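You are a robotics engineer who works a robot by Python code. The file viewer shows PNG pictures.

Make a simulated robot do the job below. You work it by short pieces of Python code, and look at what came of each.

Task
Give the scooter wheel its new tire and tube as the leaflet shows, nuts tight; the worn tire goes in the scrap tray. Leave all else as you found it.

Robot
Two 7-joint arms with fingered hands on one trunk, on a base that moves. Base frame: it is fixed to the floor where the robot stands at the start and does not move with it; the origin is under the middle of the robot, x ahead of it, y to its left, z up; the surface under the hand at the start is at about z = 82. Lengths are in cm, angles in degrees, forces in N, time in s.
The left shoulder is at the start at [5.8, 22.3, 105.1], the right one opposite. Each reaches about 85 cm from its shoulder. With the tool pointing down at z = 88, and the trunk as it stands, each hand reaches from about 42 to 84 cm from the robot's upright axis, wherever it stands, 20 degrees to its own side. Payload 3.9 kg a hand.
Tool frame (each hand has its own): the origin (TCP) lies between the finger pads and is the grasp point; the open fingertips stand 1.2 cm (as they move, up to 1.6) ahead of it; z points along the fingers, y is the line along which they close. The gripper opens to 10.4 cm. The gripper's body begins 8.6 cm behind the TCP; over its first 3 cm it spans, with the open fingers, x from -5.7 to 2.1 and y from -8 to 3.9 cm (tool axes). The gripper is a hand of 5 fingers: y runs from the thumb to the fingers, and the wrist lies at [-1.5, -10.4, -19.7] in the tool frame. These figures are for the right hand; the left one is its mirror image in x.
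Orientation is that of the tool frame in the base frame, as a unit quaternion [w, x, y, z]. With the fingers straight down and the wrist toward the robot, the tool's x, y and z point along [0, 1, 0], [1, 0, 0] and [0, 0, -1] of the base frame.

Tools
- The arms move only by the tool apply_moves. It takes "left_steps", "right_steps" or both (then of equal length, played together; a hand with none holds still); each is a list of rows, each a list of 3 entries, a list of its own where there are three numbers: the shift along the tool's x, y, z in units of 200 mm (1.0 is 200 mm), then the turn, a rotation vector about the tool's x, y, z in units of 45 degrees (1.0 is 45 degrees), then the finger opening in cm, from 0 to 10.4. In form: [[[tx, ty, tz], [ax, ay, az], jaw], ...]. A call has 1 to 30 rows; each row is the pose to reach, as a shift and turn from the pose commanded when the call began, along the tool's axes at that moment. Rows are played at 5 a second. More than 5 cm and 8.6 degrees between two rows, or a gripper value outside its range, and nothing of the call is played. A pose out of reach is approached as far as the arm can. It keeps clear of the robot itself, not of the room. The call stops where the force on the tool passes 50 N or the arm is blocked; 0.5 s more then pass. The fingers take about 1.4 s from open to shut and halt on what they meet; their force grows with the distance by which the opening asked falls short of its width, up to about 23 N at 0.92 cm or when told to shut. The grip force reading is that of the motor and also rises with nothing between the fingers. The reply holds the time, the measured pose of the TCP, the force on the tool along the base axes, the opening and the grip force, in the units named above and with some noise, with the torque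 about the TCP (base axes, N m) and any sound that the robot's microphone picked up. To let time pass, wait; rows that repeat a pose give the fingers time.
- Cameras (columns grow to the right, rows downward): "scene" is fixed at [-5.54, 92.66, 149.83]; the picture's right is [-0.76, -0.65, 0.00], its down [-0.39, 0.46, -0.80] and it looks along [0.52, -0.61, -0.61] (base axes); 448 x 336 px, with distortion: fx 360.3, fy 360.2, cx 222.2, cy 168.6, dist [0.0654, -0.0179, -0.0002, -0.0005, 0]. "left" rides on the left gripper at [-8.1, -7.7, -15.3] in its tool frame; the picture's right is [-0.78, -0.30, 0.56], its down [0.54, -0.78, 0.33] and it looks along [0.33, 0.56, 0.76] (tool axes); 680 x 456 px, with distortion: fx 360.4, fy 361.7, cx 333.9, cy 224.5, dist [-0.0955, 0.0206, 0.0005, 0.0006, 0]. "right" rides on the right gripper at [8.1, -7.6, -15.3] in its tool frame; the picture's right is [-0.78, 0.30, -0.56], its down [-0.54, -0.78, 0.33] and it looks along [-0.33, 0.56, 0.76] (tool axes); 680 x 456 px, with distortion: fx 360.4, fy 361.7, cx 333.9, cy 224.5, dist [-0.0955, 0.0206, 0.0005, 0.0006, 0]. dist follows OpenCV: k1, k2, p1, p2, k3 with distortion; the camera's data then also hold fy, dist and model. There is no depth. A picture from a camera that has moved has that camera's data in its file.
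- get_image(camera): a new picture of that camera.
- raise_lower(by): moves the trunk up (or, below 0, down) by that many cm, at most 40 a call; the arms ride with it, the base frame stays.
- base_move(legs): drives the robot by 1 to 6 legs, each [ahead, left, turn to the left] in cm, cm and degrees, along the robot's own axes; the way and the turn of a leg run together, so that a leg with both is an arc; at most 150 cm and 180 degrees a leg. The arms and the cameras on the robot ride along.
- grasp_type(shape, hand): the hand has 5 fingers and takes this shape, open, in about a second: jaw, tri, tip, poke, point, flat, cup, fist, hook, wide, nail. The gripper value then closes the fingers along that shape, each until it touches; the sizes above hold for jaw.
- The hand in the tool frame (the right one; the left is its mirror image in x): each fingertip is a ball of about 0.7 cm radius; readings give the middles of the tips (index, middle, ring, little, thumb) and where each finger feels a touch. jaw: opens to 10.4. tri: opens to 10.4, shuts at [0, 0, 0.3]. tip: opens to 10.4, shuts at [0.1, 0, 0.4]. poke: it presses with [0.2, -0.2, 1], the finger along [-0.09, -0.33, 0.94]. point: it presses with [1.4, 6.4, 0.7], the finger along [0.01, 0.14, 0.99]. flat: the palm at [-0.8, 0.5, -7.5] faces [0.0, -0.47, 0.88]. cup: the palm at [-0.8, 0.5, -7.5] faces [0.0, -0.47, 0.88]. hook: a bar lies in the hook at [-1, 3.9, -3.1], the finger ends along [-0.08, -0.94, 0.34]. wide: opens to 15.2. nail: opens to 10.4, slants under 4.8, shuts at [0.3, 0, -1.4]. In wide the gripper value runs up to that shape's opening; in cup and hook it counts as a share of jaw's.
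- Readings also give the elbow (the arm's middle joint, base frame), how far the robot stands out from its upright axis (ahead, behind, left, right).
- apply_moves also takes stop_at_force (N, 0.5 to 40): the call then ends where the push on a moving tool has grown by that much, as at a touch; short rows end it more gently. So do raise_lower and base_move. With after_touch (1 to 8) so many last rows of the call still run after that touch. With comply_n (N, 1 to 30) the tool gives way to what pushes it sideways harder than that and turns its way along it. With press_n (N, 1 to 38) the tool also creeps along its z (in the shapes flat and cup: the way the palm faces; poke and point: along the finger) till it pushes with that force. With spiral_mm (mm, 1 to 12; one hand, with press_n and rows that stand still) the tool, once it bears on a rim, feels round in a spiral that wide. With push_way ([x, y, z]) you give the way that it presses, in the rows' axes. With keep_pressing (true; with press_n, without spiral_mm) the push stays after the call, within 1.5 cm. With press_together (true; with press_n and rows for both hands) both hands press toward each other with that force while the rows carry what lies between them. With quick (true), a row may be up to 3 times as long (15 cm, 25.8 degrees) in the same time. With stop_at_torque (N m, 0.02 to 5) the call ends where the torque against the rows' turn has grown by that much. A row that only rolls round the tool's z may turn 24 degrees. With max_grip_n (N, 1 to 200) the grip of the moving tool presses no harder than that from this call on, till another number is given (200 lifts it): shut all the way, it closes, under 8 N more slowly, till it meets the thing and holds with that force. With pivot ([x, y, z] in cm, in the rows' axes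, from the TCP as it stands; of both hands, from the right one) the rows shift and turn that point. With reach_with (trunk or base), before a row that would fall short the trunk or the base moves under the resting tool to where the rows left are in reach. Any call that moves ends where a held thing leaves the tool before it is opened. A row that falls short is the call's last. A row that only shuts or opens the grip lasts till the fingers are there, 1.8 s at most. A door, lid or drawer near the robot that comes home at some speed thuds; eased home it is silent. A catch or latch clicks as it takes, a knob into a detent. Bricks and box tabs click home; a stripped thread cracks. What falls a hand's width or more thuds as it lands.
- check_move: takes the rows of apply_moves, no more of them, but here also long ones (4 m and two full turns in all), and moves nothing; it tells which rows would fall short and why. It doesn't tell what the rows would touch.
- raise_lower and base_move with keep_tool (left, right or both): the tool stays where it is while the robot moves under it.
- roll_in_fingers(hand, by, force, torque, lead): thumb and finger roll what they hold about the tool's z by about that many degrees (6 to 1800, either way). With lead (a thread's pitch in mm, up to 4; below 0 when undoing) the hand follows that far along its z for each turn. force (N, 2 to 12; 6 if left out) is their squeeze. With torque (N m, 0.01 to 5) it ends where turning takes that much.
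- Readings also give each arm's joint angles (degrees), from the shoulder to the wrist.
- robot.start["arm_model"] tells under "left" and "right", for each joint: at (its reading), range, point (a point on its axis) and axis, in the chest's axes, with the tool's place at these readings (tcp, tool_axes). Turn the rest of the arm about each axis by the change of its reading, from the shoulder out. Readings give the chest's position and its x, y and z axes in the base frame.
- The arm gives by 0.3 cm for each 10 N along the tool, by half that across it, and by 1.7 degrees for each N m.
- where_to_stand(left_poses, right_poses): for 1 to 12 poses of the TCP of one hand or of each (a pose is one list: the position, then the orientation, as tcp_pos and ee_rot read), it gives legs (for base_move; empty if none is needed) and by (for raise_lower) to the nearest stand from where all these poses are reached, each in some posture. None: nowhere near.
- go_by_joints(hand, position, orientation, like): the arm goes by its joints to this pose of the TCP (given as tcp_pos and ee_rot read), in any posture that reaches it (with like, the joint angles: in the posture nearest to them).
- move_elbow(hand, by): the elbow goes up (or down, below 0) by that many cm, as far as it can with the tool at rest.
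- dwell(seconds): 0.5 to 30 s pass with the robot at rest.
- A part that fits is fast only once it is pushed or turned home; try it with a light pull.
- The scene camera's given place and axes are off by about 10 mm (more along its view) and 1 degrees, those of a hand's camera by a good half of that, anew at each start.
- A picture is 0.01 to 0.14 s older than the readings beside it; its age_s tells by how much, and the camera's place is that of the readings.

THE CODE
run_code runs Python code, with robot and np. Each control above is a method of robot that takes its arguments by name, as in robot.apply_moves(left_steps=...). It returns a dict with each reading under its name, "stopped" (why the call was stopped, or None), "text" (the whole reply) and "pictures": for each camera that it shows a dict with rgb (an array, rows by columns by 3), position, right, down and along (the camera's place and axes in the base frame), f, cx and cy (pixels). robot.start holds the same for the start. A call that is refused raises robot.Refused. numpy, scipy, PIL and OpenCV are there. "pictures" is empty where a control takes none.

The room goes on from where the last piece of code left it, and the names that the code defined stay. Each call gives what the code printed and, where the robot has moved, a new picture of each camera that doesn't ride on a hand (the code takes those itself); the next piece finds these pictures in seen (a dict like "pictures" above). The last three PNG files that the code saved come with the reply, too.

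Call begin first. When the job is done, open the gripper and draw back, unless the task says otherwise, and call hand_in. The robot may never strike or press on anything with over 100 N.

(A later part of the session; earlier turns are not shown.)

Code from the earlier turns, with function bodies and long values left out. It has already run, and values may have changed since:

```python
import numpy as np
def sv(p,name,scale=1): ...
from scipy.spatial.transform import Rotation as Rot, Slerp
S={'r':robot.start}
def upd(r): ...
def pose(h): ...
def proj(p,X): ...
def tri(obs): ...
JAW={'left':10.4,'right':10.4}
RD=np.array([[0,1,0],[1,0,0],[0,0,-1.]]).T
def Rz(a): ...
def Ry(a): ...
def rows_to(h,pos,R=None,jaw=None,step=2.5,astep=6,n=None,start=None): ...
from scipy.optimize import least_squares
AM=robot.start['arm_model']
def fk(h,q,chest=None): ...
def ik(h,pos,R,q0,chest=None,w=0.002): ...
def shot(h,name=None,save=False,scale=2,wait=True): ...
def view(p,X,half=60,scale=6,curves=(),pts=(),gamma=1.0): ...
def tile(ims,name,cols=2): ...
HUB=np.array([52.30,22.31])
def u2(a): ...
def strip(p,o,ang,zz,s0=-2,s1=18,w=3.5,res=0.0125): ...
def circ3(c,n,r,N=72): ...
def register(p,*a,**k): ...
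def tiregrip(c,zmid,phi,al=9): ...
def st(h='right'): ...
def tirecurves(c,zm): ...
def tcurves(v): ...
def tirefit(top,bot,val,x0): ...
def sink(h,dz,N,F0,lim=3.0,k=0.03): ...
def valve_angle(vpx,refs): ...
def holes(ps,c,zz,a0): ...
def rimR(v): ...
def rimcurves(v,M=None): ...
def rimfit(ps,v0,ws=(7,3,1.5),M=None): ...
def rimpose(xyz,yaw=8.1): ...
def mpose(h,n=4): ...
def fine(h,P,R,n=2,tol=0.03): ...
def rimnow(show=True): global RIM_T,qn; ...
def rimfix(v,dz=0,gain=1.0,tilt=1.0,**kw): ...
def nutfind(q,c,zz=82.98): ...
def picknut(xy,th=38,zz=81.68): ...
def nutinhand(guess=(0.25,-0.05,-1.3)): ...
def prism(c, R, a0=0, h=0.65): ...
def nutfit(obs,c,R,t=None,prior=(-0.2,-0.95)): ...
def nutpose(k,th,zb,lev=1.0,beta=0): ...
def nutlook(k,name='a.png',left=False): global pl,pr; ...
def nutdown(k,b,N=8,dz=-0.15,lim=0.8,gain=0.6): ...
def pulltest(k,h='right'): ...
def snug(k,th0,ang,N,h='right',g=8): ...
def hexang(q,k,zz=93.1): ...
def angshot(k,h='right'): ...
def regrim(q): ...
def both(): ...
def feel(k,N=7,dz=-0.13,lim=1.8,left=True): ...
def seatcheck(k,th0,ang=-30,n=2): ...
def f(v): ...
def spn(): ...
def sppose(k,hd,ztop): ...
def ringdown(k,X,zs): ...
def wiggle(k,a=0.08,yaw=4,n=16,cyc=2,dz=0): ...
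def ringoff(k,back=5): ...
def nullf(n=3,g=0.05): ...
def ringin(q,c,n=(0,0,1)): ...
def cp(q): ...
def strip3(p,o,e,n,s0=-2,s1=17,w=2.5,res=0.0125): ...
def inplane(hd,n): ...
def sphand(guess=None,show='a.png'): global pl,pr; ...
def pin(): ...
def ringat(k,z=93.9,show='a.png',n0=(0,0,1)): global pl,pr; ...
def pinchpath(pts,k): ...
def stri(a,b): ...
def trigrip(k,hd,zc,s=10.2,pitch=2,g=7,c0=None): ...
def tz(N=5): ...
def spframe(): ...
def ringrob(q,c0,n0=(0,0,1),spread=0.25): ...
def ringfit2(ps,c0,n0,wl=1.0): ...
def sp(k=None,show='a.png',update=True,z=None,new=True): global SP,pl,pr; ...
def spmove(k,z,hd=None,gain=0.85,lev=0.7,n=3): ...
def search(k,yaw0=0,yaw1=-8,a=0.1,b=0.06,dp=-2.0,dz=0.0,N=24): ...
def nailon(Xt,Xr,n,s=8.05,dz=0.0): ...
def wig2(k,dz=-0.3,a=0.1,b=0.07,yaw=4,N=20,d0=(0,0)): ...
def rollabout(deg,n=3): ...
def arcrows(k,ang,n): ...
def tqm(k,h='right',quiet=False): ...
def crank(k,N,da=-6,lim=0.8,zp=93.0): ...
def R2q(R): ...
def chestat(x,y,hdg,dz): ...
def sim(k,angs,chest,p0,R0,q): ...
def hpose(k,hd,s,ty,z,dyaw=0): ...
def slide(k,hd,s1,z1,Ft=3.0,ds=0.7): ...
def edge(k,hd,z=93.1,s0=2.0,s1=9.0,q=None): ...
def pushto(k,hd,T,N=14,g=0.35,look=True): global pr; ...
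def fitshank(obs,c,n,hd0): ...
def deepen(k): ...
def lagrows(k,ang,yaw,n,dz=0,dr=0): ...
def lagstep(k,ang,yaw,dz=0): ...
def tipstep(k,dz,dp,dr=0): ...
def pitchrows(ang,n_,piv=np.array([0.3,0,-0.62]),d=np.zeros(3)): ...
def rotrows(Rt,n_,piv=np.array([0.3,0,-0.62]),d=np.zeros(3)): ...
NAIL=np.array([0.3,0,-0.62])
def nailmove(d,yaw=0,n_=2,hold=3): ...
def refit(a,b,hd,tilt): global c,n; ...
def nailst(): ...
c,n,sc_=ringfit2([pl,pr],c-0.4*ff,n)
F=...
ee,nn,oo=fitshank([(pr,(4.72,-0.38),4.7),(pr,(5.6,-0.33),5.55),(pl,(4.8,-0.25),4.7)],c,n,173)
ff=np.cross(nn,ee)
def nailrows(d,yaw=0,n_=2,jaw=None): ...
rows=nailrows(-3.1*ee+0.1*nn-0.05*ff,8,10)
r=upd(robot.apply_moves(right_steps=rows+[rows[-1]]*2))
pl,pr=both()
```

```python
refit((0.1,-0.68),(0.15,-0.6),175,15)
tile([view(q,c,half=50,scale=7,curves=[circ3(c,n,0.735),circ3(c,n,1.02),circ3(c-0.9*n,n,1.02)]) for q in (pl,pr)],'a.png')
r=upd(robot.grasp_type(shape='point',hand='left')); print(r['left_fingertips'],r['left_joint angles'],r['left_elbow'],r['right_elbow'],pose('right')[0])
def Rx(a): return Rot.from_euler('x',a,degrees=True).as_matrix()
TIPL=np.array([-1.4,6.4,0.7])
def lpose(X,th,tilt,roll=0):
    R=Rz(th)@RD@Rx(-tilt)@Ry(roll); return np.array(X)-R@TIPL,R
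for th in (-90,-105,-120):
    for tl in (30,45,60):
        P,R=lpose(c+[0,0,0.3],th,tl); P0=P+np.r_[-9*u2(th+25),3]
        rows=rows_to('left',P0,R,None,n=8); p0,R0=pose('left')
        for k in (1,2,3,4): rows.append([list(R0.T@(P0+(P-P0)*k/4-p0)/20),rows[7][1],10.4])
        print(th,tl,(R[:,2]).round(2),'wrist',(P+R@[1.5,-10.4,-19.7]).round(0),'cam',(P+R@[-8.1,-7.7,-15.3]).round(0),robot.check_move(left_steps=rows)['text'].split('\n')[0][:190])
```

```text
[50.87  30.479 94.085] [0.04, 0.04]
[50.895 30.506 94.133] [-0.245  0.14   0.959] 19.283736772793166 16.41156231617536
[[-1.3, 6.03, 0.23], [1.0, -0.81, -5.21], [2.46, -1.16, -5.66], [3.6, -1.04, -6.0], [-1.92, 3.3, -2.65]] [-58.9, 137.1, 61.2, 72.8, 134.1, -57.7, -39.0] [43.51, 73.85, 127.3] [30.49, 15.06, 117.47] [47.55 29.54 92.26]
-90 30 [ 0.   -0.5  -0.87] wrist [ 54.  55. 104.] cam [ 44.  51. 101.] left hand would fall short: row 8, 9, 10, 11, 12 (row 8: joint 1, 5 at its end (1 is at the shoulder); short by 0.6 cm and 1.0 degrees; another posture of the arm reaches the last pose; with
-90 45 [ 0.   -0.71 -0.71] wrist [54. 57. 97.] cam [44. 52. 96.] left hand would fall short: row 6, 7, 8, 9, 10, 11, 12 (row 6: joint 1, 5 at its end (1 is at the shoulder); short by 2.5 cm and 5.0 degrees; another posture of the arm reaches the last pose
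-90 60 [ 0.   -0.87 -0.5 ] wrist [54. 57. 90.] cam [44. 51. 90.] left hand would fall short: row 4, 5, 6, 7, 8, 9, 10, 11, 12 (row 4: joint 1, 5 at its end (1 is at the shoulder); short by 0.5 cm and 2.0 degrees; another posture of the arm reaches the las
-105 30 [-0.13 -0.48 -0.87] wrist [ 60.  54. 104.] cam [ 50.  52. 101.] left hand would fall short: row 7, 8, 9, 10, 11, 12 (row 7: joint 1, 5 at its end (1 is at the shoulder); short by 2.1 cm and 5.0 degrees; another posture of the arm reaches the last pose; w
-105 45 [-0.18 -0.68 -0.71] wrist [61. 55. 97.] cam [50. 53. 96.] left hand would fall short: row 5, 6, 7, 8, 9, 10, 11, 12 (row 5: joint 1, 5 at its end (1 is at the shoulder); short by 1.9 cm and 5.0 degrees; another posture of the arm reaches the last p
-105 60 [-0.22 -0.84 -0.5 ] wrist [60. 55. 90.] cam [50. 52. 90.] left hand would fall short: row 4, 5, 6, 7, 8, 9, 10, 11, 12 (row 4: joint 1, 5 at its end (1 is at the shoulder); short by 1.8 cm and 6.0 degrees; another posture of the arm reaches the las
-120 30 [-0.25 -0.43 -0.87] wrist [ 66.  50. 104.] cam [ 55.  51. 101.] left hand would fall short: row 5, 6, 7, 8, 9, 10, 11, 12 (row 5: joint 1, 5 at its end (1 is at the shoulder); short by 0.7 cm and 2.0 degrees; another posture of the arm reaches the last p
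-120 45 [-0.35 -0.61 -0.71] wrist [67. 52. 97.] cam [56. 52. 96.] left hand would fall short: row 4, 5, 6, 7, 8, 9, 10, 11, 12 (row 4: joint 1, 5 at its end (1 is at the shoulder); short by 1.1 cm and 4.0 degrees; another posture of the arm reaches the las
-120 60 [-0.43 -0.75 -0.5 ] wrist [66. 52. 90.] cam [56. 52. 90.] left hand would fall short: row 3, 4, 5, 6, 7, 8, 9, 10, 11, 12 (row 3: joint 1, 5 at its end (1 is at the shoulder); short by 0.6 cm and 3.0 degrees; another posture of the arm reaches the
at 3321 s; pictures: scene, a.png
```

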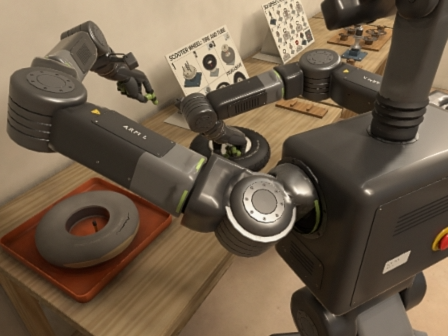

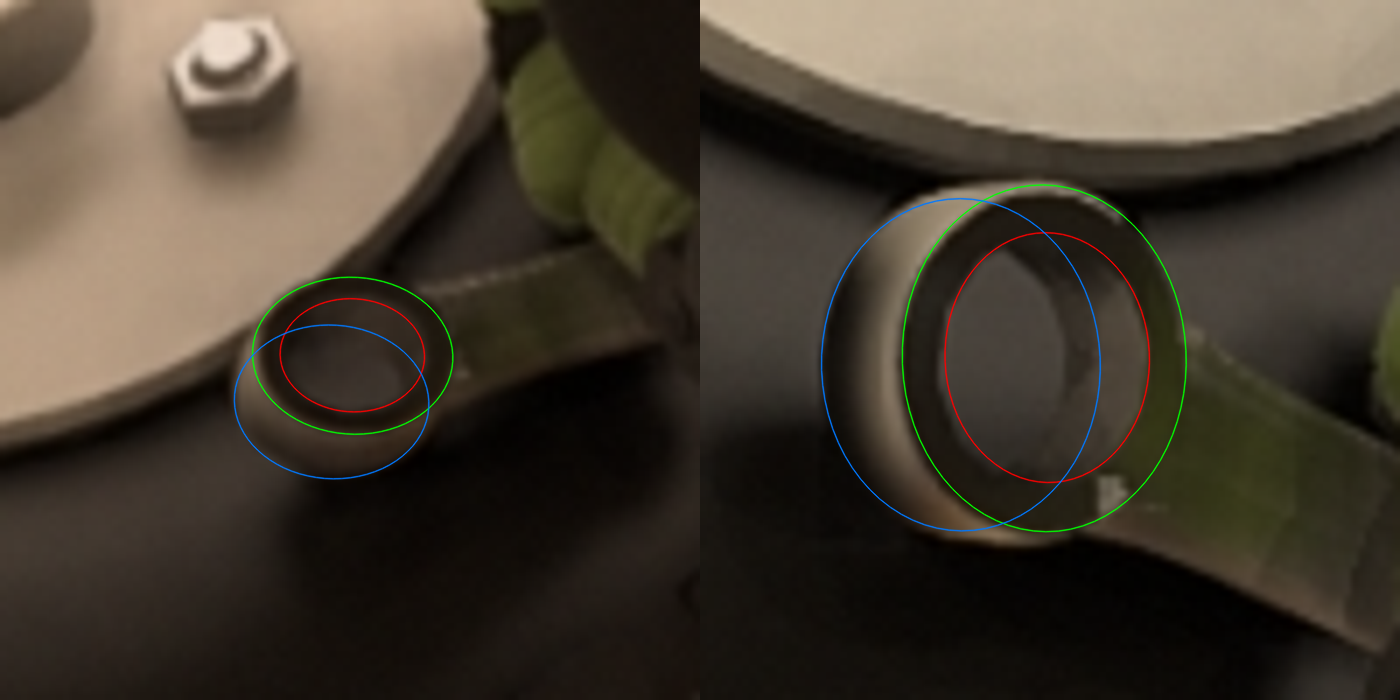

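```python
qL=np.array(S['r']['left_joint angles']); pR,RR=pose('right'); _,_,ptsR=fk('right',np.array(S['r']['right_joint angles']))
def seg(a,b,ra,rb,n=6): return [(np.array(a)+(np.array(b)-np.array(a))*t,ra+(rb-ra)*t) for t in np.linspace(0,1,n)]
HB=seg((-1.5,-10.4,-19.7),(-1.5,-4,-12),4.8,3.8,4)+seg((-1.5,-4,-12),(-1.5,1.5,-8.5),3.8,3.2,3)+seg((0,-4.5,-8),(0,-3,-3),2.3,1.1,4)+seg((8.1,-7.6,-15.3),(8.6,-8.5,-16.5),2.4,2.6,2)+seg((8.3,-8.5,-17),(0,-8,-17),1.5,1.5,4)
HR=HB+seg((0,-2.7,-2.8),(0,0,-1.5),0.9,0.8,3)+seg((0.8,3.5,-6),(0.5,0.3,-1.4),1.1,0.8,4)+seg((-1,1,-5.5),(-4,1,-7),2,2,3)
SR=[(pR+RR@p,r_) for p,r_ in HR]+seg(ptsR[4],ptsR[6],5,4.8,5)
mir=np.array([-1,1,1.])
HL=[(p*mir,r_) for p,r_ in HB]+seg((-1.2,4,-8),(-1.3,6.03,0.23),1.2,0.7,8)+seg((1,1,-5.5),(4,1,-7),2.2,2.2,3)+seg((-0.5,-2,-4),(-1.9,3.3,-2.65),1.2,0.8,4)
TIPC=np.array([-1.3,6.03,0.23])
def clear(P,R,q=None):
    SL=[(P+R@p,r_) for p,r_ in HL]
    if q is not None: pts=fk('left',q)[2]; SL+=seg(pts[3],pts[6],5.5,4.8,8)
    A=np.array([p for p,_ in SL]); ra=np.array([r_ for _,r_ in SL]); B=np.array([p for p,_ in SR]); rb=np.array([r_ for _,r_ in SR])
    D=np.linalg.norm(A[:,None]-B[None],axis=2)-ra[:,None]-rb[None]
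    far=np.linalg.norm(A-(P+R@TIPC),axis=1)>3
    rr=np.linalg.norm(A[:,:2]-HUB,axis=1); zt=np.where(rr<12.7+ra,92.5,np.where(A[:,1]>44,89,82.4))
    return D[far].min(),(A[:,2]-ra-zt)[far].min()
res=[]
Xt=c+[0,0,-0.3]
for th in range(-110,-19,10):
  for tl in (-15,0,15,30,45):
    for ro in (-60,-45,-30,-15,0,15,30,45,60):
        R=Rz(th)@RD@Rx(-tl)@Ry(ro); P=Xt-R@TIPC; d1,d2=clear(P,R)
        if d1<0.8 or d2<1: continue
        q,e_=ik('left',P,R,qL,w=0.004); rg=np.array(AM['left']['range']); mg=np.minimum(q-rg[:,0],rg[:,1]-q).min()
        if e_<0.6: res.append((round(clear(P,R,q)[0],1),round(d2,1),round(mg),th,tl,ro,q.round(0),fk('left',q)[2][3].round(0)))
for x in sorted(res,key=lambda x:-min(x[0],x[2]/4))[:25]: print(x)
```

```text
at 3321 s; pictures: none, as the robot has not moved
```

```python
res=[]
for th in range(-150,-19,10):
  for tl in (-15,0,15,30,45,60):
    for ro in (-60,-40,-20,0,20,40,60):
        R=Rz(th)@RD@Rx(-tl)@Ry(ro); P=Xt-R@TIPC; d1,d2=clear(P,R)
        if d1<-0.3 or d2<0: continue
        q,e_=ik('left',P,R,qL,w=0.004); rg=np.array(AM['left']['range']); mg=np.minimum(q-rg[:,0],rg[:,1]-q).min()
        res.append((round(e_,1),round(float(clear(P,R,q)[0]),1),round(float(d2),1),round(mg),th,tl,ro,q.round(0),fk('left',q)[2][3].round(0)))
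print(len(res))
for x in sorted(res,key=lambda x:x[0])[:30]: print(*x)
```

```text
102
0.0 0.2 1.7 0 -60 30 -20 [-66. 133.  30. 117. 103.  26.   4.] [ 44.  76. 123.]
0.0 0.5 1.4 0 -50 30 -40 [-66. 144.  17. 110.  93.  49.  32.] [ 46.  70. 124.]
0.0 0.6 1.7 0 -40 15 -60 [-66. 147.  15. 109.  90.  51.  60.] [ 46.  69. 124.]
0.0 -0.1 1.4 0 -40 30 -40 [-66. 146.  16. 119. 113.  53.  16.] [ 46.  70. 124.]
0.0 -0.2 2.1 0 -30 0 -60 [-66. 132.  31. 120. 107.  22.  50.] [ 44.  76. 123.]
0.1 0.1 1.7 0 -30 15 -60 [-66. 147.  15. 118. 109.  53.  44.] [ 46.  69. 124.]
0.2 0.2 2.3 0 -70 15 -20 [-66. 130.  44. 109. 164. -13. -55.] [ 43.  77. 123.]
0.3 0.2 2.5 0 -100 15 0 [-66. 136.  47.  98. 164. -29. -81.] [ 45.  74. 124.]
0.4 0.3 0.6 0 -80 45 0 [-66. 147.  14. 109.  96.  56.  -3.] [ 46.  69. 124.]
0.6 0.3 0.4 0 -100 45 20 [-66. 147.  15. 106.  89.  57. -10.] [ 46.  69. 124.]
1.0 -0.0 2.9 0 -80 -15 -40 [-66. 147.  45.  82. 163. -57. -29.] [ 46.  68. 125.]
1.3 0.8 2.3 0 -80 15 -20 [-66. 133.  46. 102. 164. -25. -59.] [ 44.  76. 123.]
1.3 0.5 0.7 0 -60 45 -20 [-66. 147.  14. 113. 103.  57.   5.] [ 46.  69. 124.]
1.5 0.6 2.5 0 -110 15 0 [-66. 140.  47.  92. 164. -38. -86.] [ 45.  72. 124.]
1.5 1.0 0.7 0 -70 45 -20 [-66. 147.  14. 106.  88.  56.  18.] [ 46.  69. 124.]
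1.7 -0.1 0.7 0 -50 45 -20 [-66. 147.  16. 121. 119.  60.  -8.] [ 46.  69. 124.]
2.3 -0.0 2.2 0 -130 15 20 [ -66.  140.   49.   93.  164.  -38. -109.] [ 45.  72. 124.]
2.4 1.3 2.3 0 -90 15 -20 [-66. 137.  46.  96. 164. -35. -63.] [ 45.  73. 124.]
2.4 0.1 2.3 0 -50 15 -40 [-66. 127.  43. 117. 164.  -1. -35.] [ 43.  79. 122.]
2.5 0.7 2.0 0 -80 0 -40 [-66. 141.  46.  89. 164. -46. -39.] [ 45.  71. 124.]
2.7 -0.3 2.5 0 -120 15 0 [-66. 144.  47.  86. 164. -46. -91.] [ 46.  70. 125.]
2.7 -0.2 3.4 0 -110 0 -20 [-66. 147.  48.  81. 161. -56. -68.] [ 46.  68. 125.]
2.8 -0.0 2.5 0 -90 -15 -40 [-66. 147.  47.  80. 161. -60. -35.] [ 46.  68. 125.]
2.8 1.4 2.3 0 -60 -15 -60 [-66. 135.  46.  97. 164. -39.  -8.] [ 44.  75. 123.]
3.3 0.7 2.3 0 -60 15 -40 [-66. 129.  44. 110. 164. -14. -39.] [ 43.  78. 122.]
3.3 0.4 2.1 0 -40 0 -60 [-66. 126.  43. 117. 164.  -4. -10.] [ 43.  79. 122.]
3.4 0.0 1.5 0 -150 0 60 [ -66.  132.   51.  104.  164.  -24. -151.] [ 44.  76. 123.]
3.5 -1.0 2.2 0 -140 15 20 [ -66.  144.   49.   87.  164.  -46. -114.] [ 46.  70. 125.]
3.5 1.2 2.3 0 -100 15 -20 [-66. 142.  47.  89. 164. -44. -68.] [ 45.  71. 124.]
3.6 0.6 1.7 0 -90 0 -40 [-66. 146.  45.  83. 164. -54. -45.] [ 46.  69. 125.]
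at 3321 s; pictures: none, as the robot has not moved
```

```python
p0,R0=pose('right'); print(np.degrees(np.arctan2(*(-R0[:2,0])[::-1])),R0[:,2])
qR=np.array(S['r']['right_joint angles']); rg=np.array(AM['right']['range']); print(qR,rg.T)
PIV=np.array([0.0,-0.6,-1.05])
for h_ in (177,190,205,220):
    for ro in (0,12,22):
        # roll about the shank's direction so that the thumb side goes down
        ax=np.r_[u2(177),0]; Q=Rot.from_rotvec(ax*np.radians(ro)).as_matrix()
        Rt=Q@Rz(h_+90)@RD@Ry(3); P=p0+R0@PIV-Rt@PIV
        q,e_=ik('right',P,Rt,qR,w=0.004)
        print(h_,ro,'ytool',Rt[:,1].round(2),q.round(0),round(e_,2),fk('right',q)[2][3].round(0))
```

```text
170.13807027100896 [ 0.045 -0.014 -0.999]
[  95.9   -7.8 -101.3   75.8   81.3 -113.9  160.3] [[ -66.  -23. -147.    2. -164. -115. -172.]
 [ 170.  147.  147.  144.  164.  115.  172.]]
177 0 ytool [-0.05 -1.    0.  ] [  97.   -7. -103.   80.   80. -111.  156.] 0.0 [ 31.  14. 118.]
177 12 ytool [-0.05 -0.98  0.21] [  99.  -15. -110.   73.   81. -115.  156.] 0.0 [ 31.  19. 119.]
177 22 ytool [-0.05 -0.93  0.37] [ 103.  -23. -121.   68.   87. -115.  155.] 0.01 [ 31.  24. 120.]
190 0 ytool [ 0.17 -0.98  0.  ] [  99.   -4. -104.   86.   75. -106.  148.] 0.0 [ 30.  13. 119.]
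190 12 ytool [ 0.17 -0.96  0.2 ] [ 100.  -12. -110.   81.   75. -112.  147.] 0.0 [ 31.  17. 119.]
190 22 ytool [ 0.18 -0.91  0.37] [ 101.  -19. -117.   75.   77. -115.  146.] 0.0 [ 31.  21. 120.]
205 0 ytool [ 0.42 -0.91  0.  ] [ 100.   -1. -105.   93.   70. -100.  138.] 0.0 [ 30.  11. 120.]
205 12 ytool [ 0.42 -0.89  0.18] [ 102.   -8. -110.   88.   70. -106.  137.] 0.0 [ 31.  15. 121.]
205 22 ytool [ 0.43 -0.84  0.33] [ 102.  -15. -115.   84.   70. -111.  135.] 0.0 [ 31.  19. 120.]
220 0 ytool [ 0.64 -0.77  0.  ] [ 102.    3. -107.  100.   65.  -92.  128.] 0.0 [ 29.   9. 121.]
220 12 ytool [ 0.64 -0.75  0.15] [ 104.   -5. -111.   95.   66.  -99.  127.] 0.0 [ 30.  13. 122.]
220 22 ytool [ 0.65 -0.71  0.27] [ 105.  -11. -115.   91.   67. -104.  125.] 0.0 [ 31.  17. 122.]
at 3321 s; pictures: none, as the robot has not moved
```

```python
ax=np.r_[u2(177),0]
Rt=Rot.from_rotvec(ax*np.radians(22)).as_matrix()@Rz(188+90)@RD@Ry(3)
rows=rotrows(Rt,12,piv=PIV,d=np.r_[0.15*u2(267)-0.4*u2(177),-0.05])
q=robot.check_move(right_steps=rows); print(q['text'][:200])
if 'every row' in q['text']:
    r=upd(robot.apply_moves(right_steps=rows+[rows[-1]]*2)); print(r['stopped'])
    pl,pr=both(); st(); print(S['r'].get('right_touch'),S['r']['right_fingertips'],S['r']['right_joint angles'])
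    tile([strip3(q,oo,ee,nn,s0=-3,s1=11,w=3,res=0.0125) for q in (pr,pl)],'b.png',cols=1)
    sv(pr,'a.png',2)
```

```text
every row is in reach
right fingertips at the last pose, as now bent (base frame): [[48.5, 29.5, 93.9], [46.9, 31.1, 97.0], [45.2, 31.5, 97.8], [44.1, 31.6, 98.3], [47.8, 29.9, 93.9]]
None
[48.13 29.07 92.49] F [-0.67, 0.04, 0.48] Ttool [ 0.01 -0.03  0.01] w 0.0 gf 12.5 tipz [-1.36, -4.94, -5.74, -6.4, -1.59]
None [[0.56, 0.21, -1.36], [-0.94, -0.44, -4.94], [-2.47, -0.74, -5.74], [-3.61, -0.8, -6.4], [-0.1, -0.3, -1.59]] [102.2, -18.7, -116.4, 74.5, 77.6, -115.5, 146.7]
at 3328 s; pictures: scene, b.png, a.png
```

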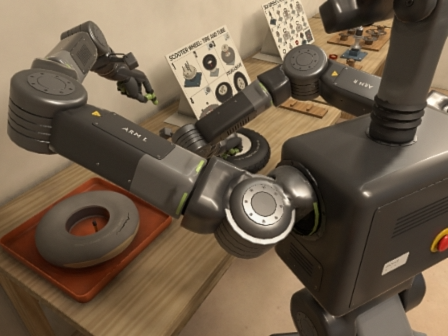

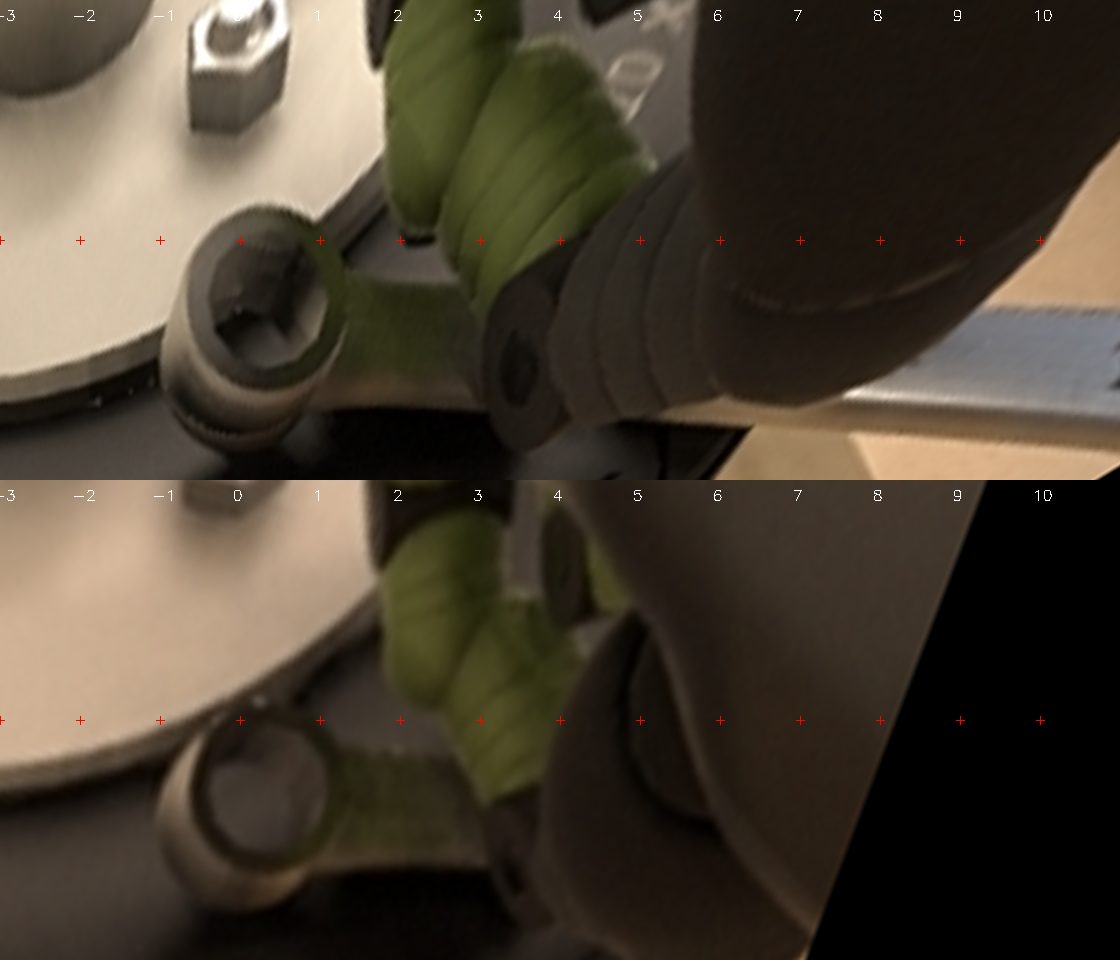

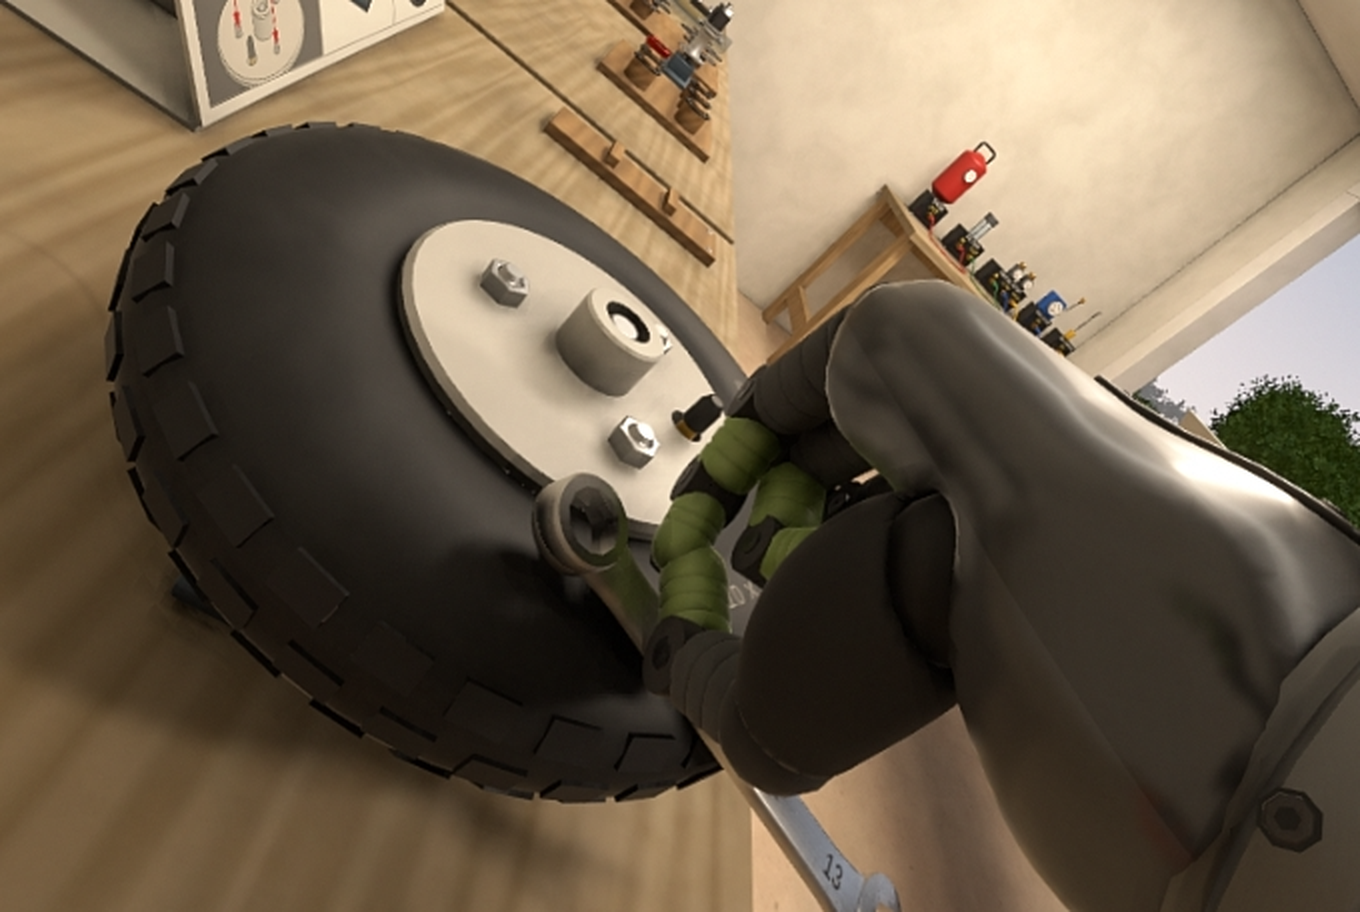

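```python
refit((0.3,-0.7),(0.3,-0.8),172,15)
tile([view(q,c,half=50,scale=7,curves=[circ3(c,n,0.735),circ3(c,n,1.02),circ3(c-0.9*n,n,1.02)]) for q in (pl,pr)],'a.png')
def fitpx(U,c,n,hd0,p0_=-0.25):
    def mk(v):
        ee=np.r_[np.cos(v[1])*u2(np.degrees(v[0])),np.sin(v[1])]; nn=n-ee*(ee@n); nn/=np.linalg.norm(nn); return ee,nn,c+v[2:5]-0.28*nn
    def f(v):
        ee,nn,oo=mk(v); return np.r_[np.concatenate([proj(q,oo+s*ee)[0]-u for q,u,s in U]),v[2:5]*8,(ee@n)*10]
    s=least_squares(f,np.r_[np.radians(hd0),p0_,0,0,0]); print('hd %.1f pitch %.1f'%tuple(np.degrees(s.x[:2])),s.x[2:].round(2),s.fun.round(1)); return mk(s.x)
ee,nn,oo=fitpx([(pr,np.array([834/2,872/2]),11.8)],c,n,172); ff=np.cross(nn,ee); print(nailst(),nn,'CoM',oo+7.5*ee,np.linalg.norm((oo+7.5*ee)[:2]-HUB))
p0,R0=pose('right')
for nm,X in (('index',[0.56,0.21,-1.36]),('thumb',[-0.1,-0.3,-1.59]),('knuckle',[-0.1,-2.7,-2.75])): print(nm,((p0+R0@X-oo)@np.c_[ee,ff,nn]).round(2),(p0+R0@X).round(2))
tile([strip3(q,oo,ee,nn,s0=-3,s1=14,w=3,res=0.0125) for q in (pr,pl)],'b.png',cols=1)
```

```text
[50.734 30.712 94.094] [0.0, 0.0]
[50.706 30.764 94.082] [-0.25   0.177  0.952] 20.54304302357758 17.85541920659867
hd 173.1 pitch -15.5 [-0.  0.  0.] [-0.  -0.  -0.   0.   0.   0.1]
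[ 2.308  1.61  -0.383] [-0.245  0.177  0.953] CoM [43.599 31.585 91.813] 12.717222294236203
index [1.87 1.56 0.3 ] [48.67 29.46 93.82]
thumb [2.61 1.23 0.6 ] [47.93 29.92 93.86]
knuckle [ 3.23 -1.25  1.34] [47.56 32.55 94.05]
at 3328 s; pictures: a.png, b.png
```

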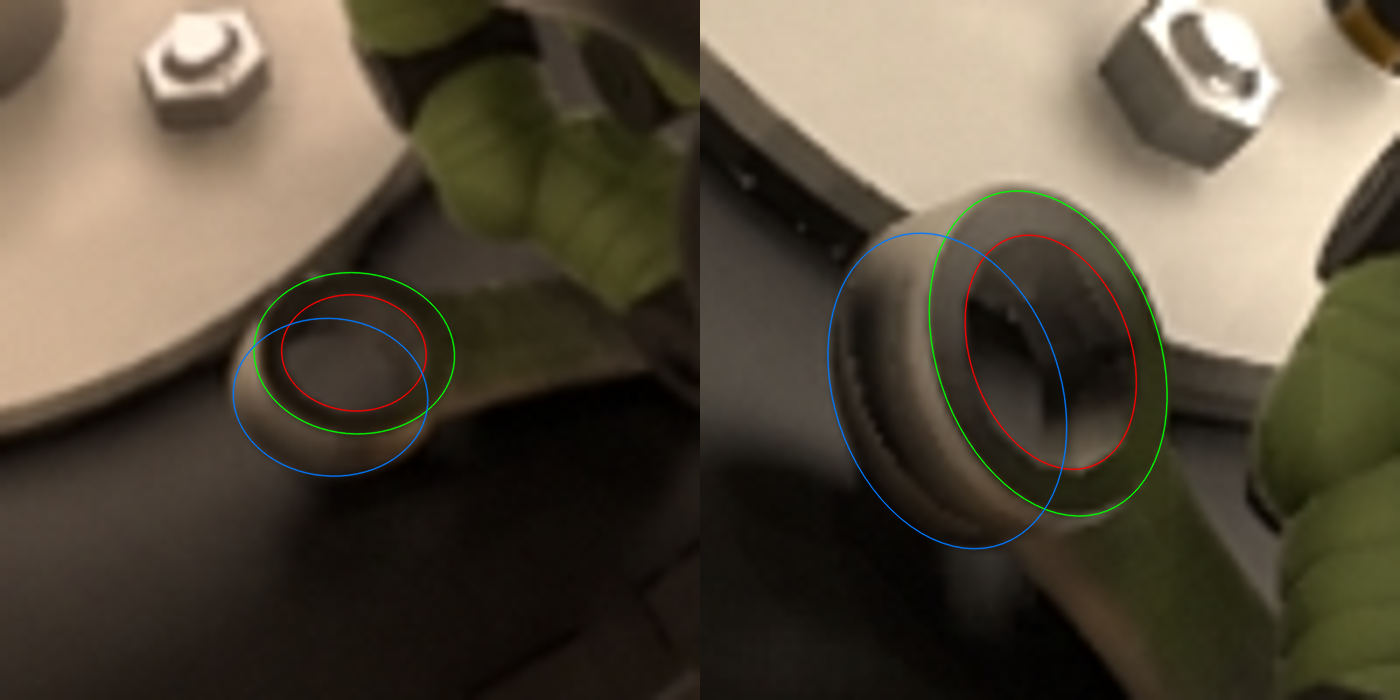

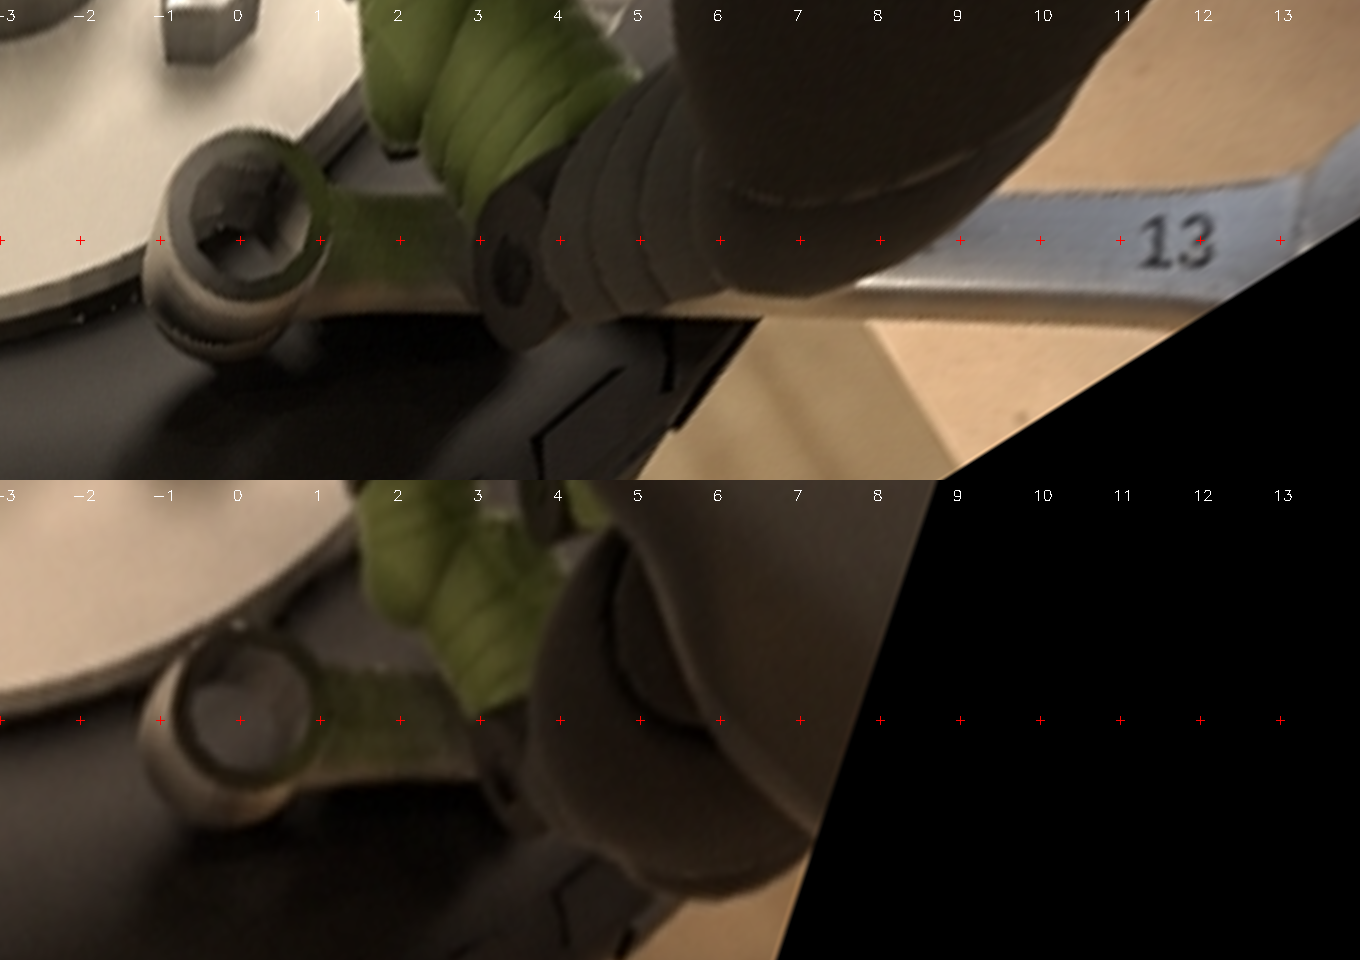

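```python
THB=np.array([-0.1,-1.5,-2.17])   # thumb axis over the shank, tool frame
Rt=Rot.from_rotvec(ax*np.radians(20)).as_matrix()@Rz(181+90)@RD@Ry(2)
rows=rotrows(Rt,6,piv=THB,d=np.r_[1.3*u2(-9),-0.2])
q=robot.check_move(right_steps=rows); print(q['text'][:120])
if 'every row' in q['text']:
    r=upd(robot.apply_moves(right_steps=rows+[rows[-1]]*2)); print(r['stopped'])
    pl=shot('left',wait=False); pr=shot('right',wait=False); st(); print(S['r'].get('right_touch'),pose('right')[0]+pose('right')[1]@THB)
    tile([strip(q,c,173,93.3,s0=-3,s1=12,w=3) for q in (pr,pl)],'b.png',cols=1)
    sv(pr,'a.png',2)
```

```text
every row is in reach
right fingertips at the last pose, as now bent (base frame): [[49.6, 29.2, 93.7], [48.1, 30.9, 96.
None
[49.09 28.9  92.36] F [-1.85, 0.12, 3.21] Ttool [ 0.01  0.   -0.01] w 0.0 gf 12.4 tipz [-1.47, -5.04, -5.74, -6.4, -1.59]
None [48.919 31.04  93.896]
at 3333 s; pictures: scene, b.png, a.png
```

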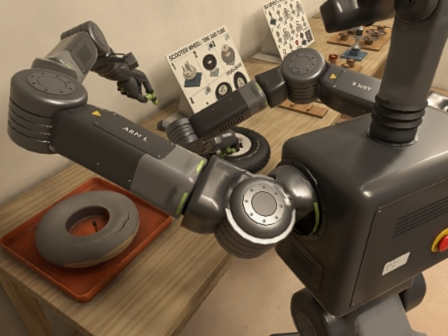

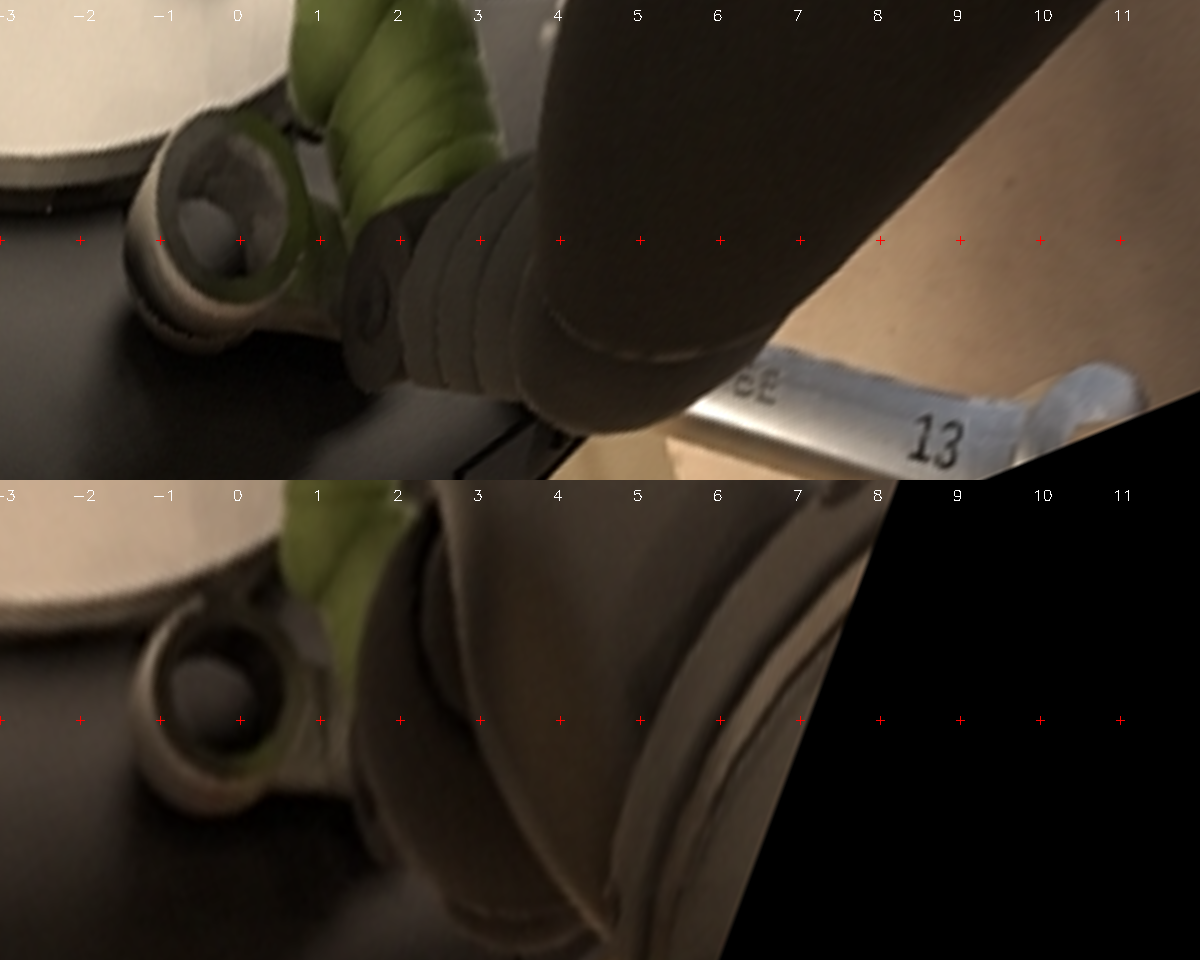

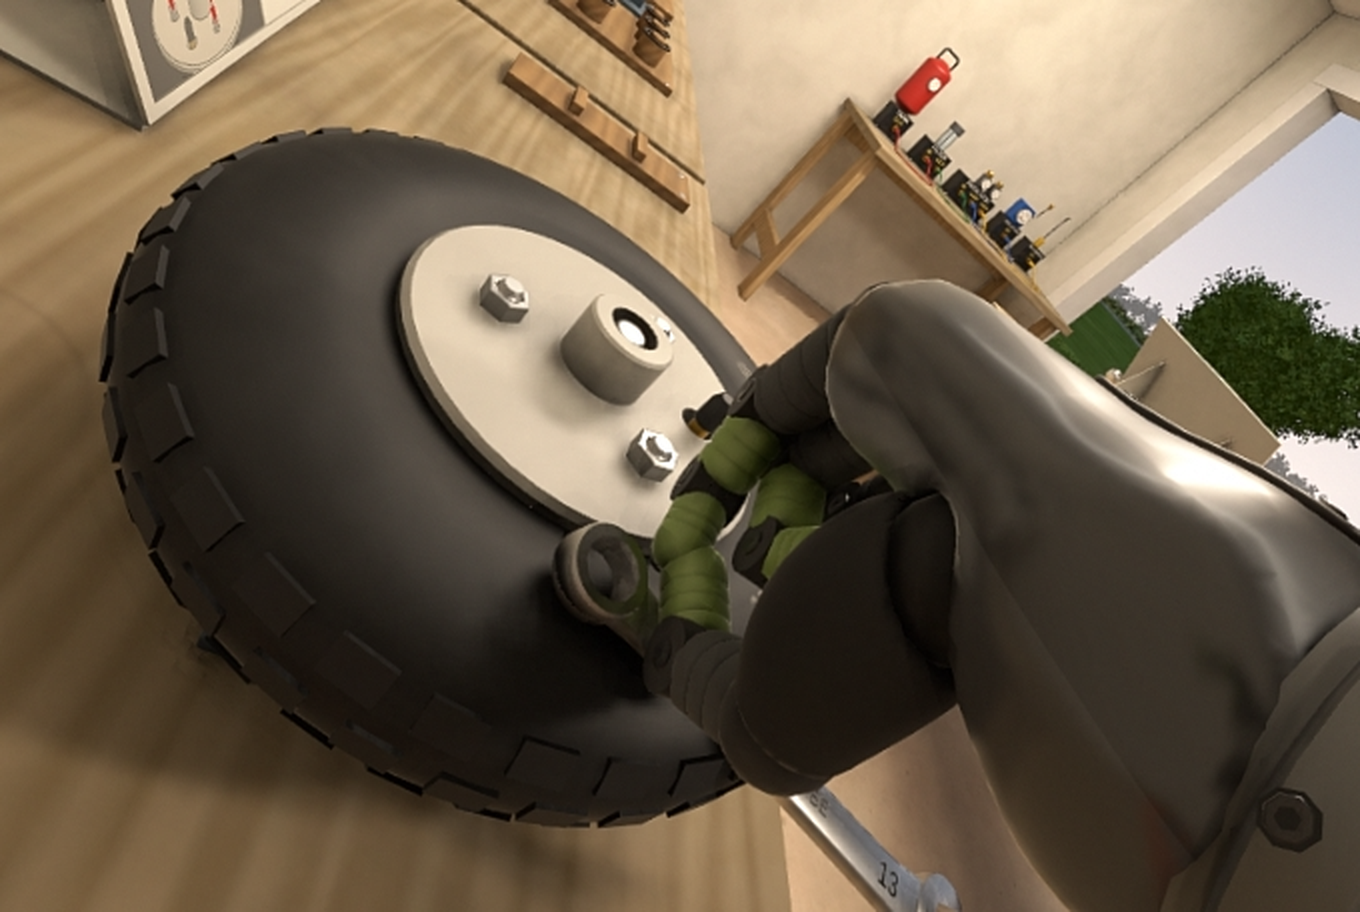

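```python
register(pl); register(pr)
o0=np.r_[c[:2],93.3]; X,res=tri([(pr,*proj(pr,o0+np.r_[-0.15*u2(173)+0.42*u2(263),0])[0]),(pl,*proj(pl,o0+np.r_[-0.3*u2(173)+0.35*u2(263),0])[0])]); print(X,res)
c,n,sc_=ringfit2([pl,pr],X,np.r_[0.2*u2(173)+0.08*u2(83),1]); print(c,n,sc_)
ee,nn,oo=fitpx([(pr,np.array([888/2,880/2]),11.8),(pr,np.array([825/2,806/2]),8.55)],c,n,172); ff=np.cross(nn,ee); print(nn,'CoM',oo+7.5*ee,np.linalg.norm((oo+7.5*ee)[:2]-HUB))
p0,R0=pose('right')
for nm,X in (('index',[0.56,0.21,-1.47]),('thumb',[-0.1,-0.3,-1.59]),('knuckle',[-0.1,-2.7,-2.75])): print(nm,((p0+R0@X-oo)@np.c_[ee,ff,nn]).round(2),(p0+R0@X).round(2))
tile([view(q,c,half=50,scale=7,curves=[circ3(c,n,0.735),circ3(c,n,1.02),circ3(c-0.9*n,n,1.02)]) for q in (pl,pr)],'a.png')
```

```text
[51.003 30.632 93.629] [0.05, 0.05]
[50.885 30.63  93.54 ] [-0.171  0.195  0.966] 18.780925910960235
hd 168.0 pitch -10.8 [-0.04 -0.04  0.07] [ 0.6 -0.4 -0.8  0.6 -0.3 -0.3  0.5  0.2]
[-0.148  0.19   0.971] CoM [43.678 32.065 91.938] 13.019674432157556
index [0.85 1.64 0.4 ] [49.63 29.21 93.82]
thumb [1.61 1.3  0.54] [48.96 29.72 93.75]
knuckle [ 2.17 -1.18  1.32] [48.88 32.36 94.04]
at 3333 s; pictures: a.png
```

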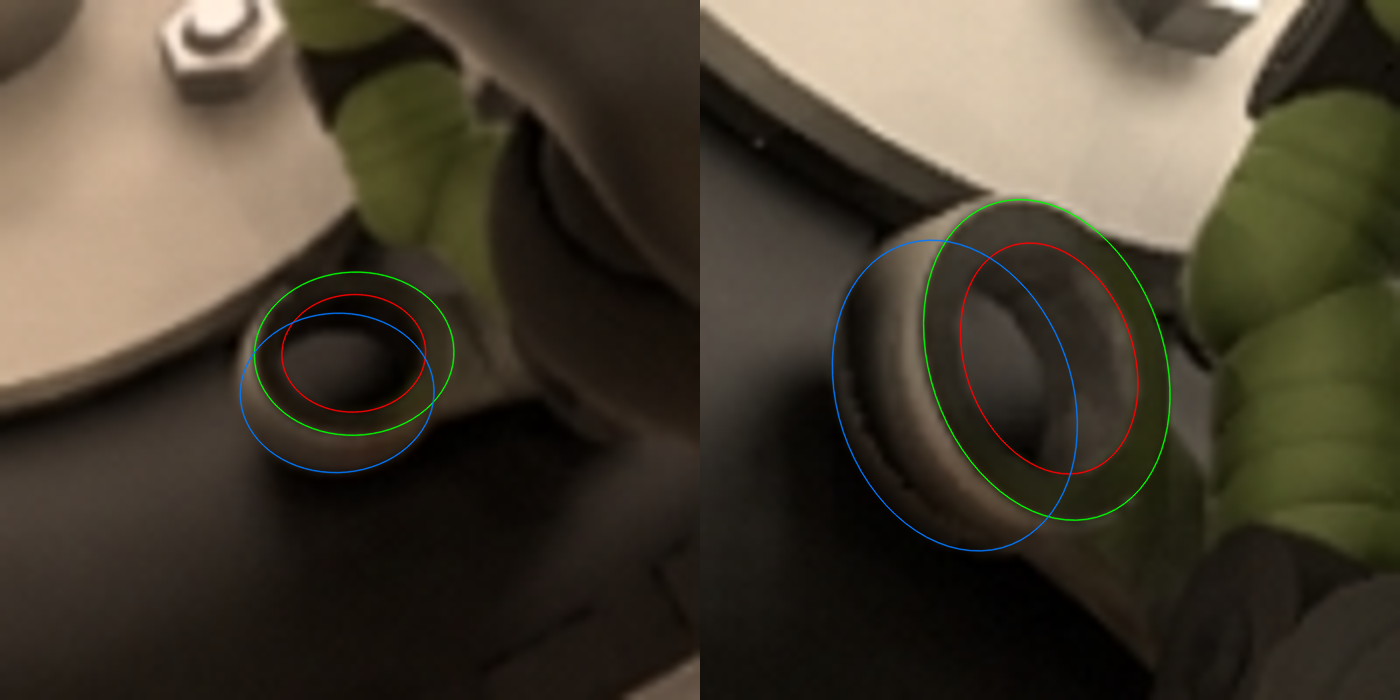

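```python
def drag(L,dirn,n_=4,Ft=3.5,dz0=0):
    F=S['r']['right_mean force']; dz=dz0+np.clip((F[2]-Ft)*0.04,-0.12,0.1)
    rows=rotrows(pose('right')[1],n_,piv=THB,d=np.r_[L*u2(dirn),dz])
    r=upd(robot.apply_moves(right_steps=rows+[rows[-1]]*3))
    if r['stopped'] or 'right_mean force' not in r: print([l for l in r['text'].split('\n') if 'reach' in l or 'stopped' in l]); upd(robot.dwell(seconds=0.5))
    print((pose('right')[0]+pose('right')[1]@THB).round(2),S['r']['right_mean force'],S['r'].get('right_touch'))
def lookring(hd=170):
    global pl,pr
    pl=shot('left',wait=False); pr=shot('right',wait=False); p0,R0=pose('right'); X=p0+R0@THB
    tile([strip(q,X[:2],hd,93.35,s0=-5,s1=10,w=3) for q in (pr,pl)],'b.png',cols=1); sv(pr,'a.png',2)
drag(0.6,-14,dz0=-0.08); drag(0.6,-14,dz0=-0.04); lookring()
```

```text
[49.46 30.88 94.01] [-2.19, 0.99, 5.77] [None, None, None, None, [-0.35, -2.27, -1.38]]
[49.96 30.8  93.96] [-3.99, 1.19, 5.91] [None, None, None, None, [-0.52, -2.29, -1.31]]
at 3341 s; pictures: scene, b.png, a.png
```

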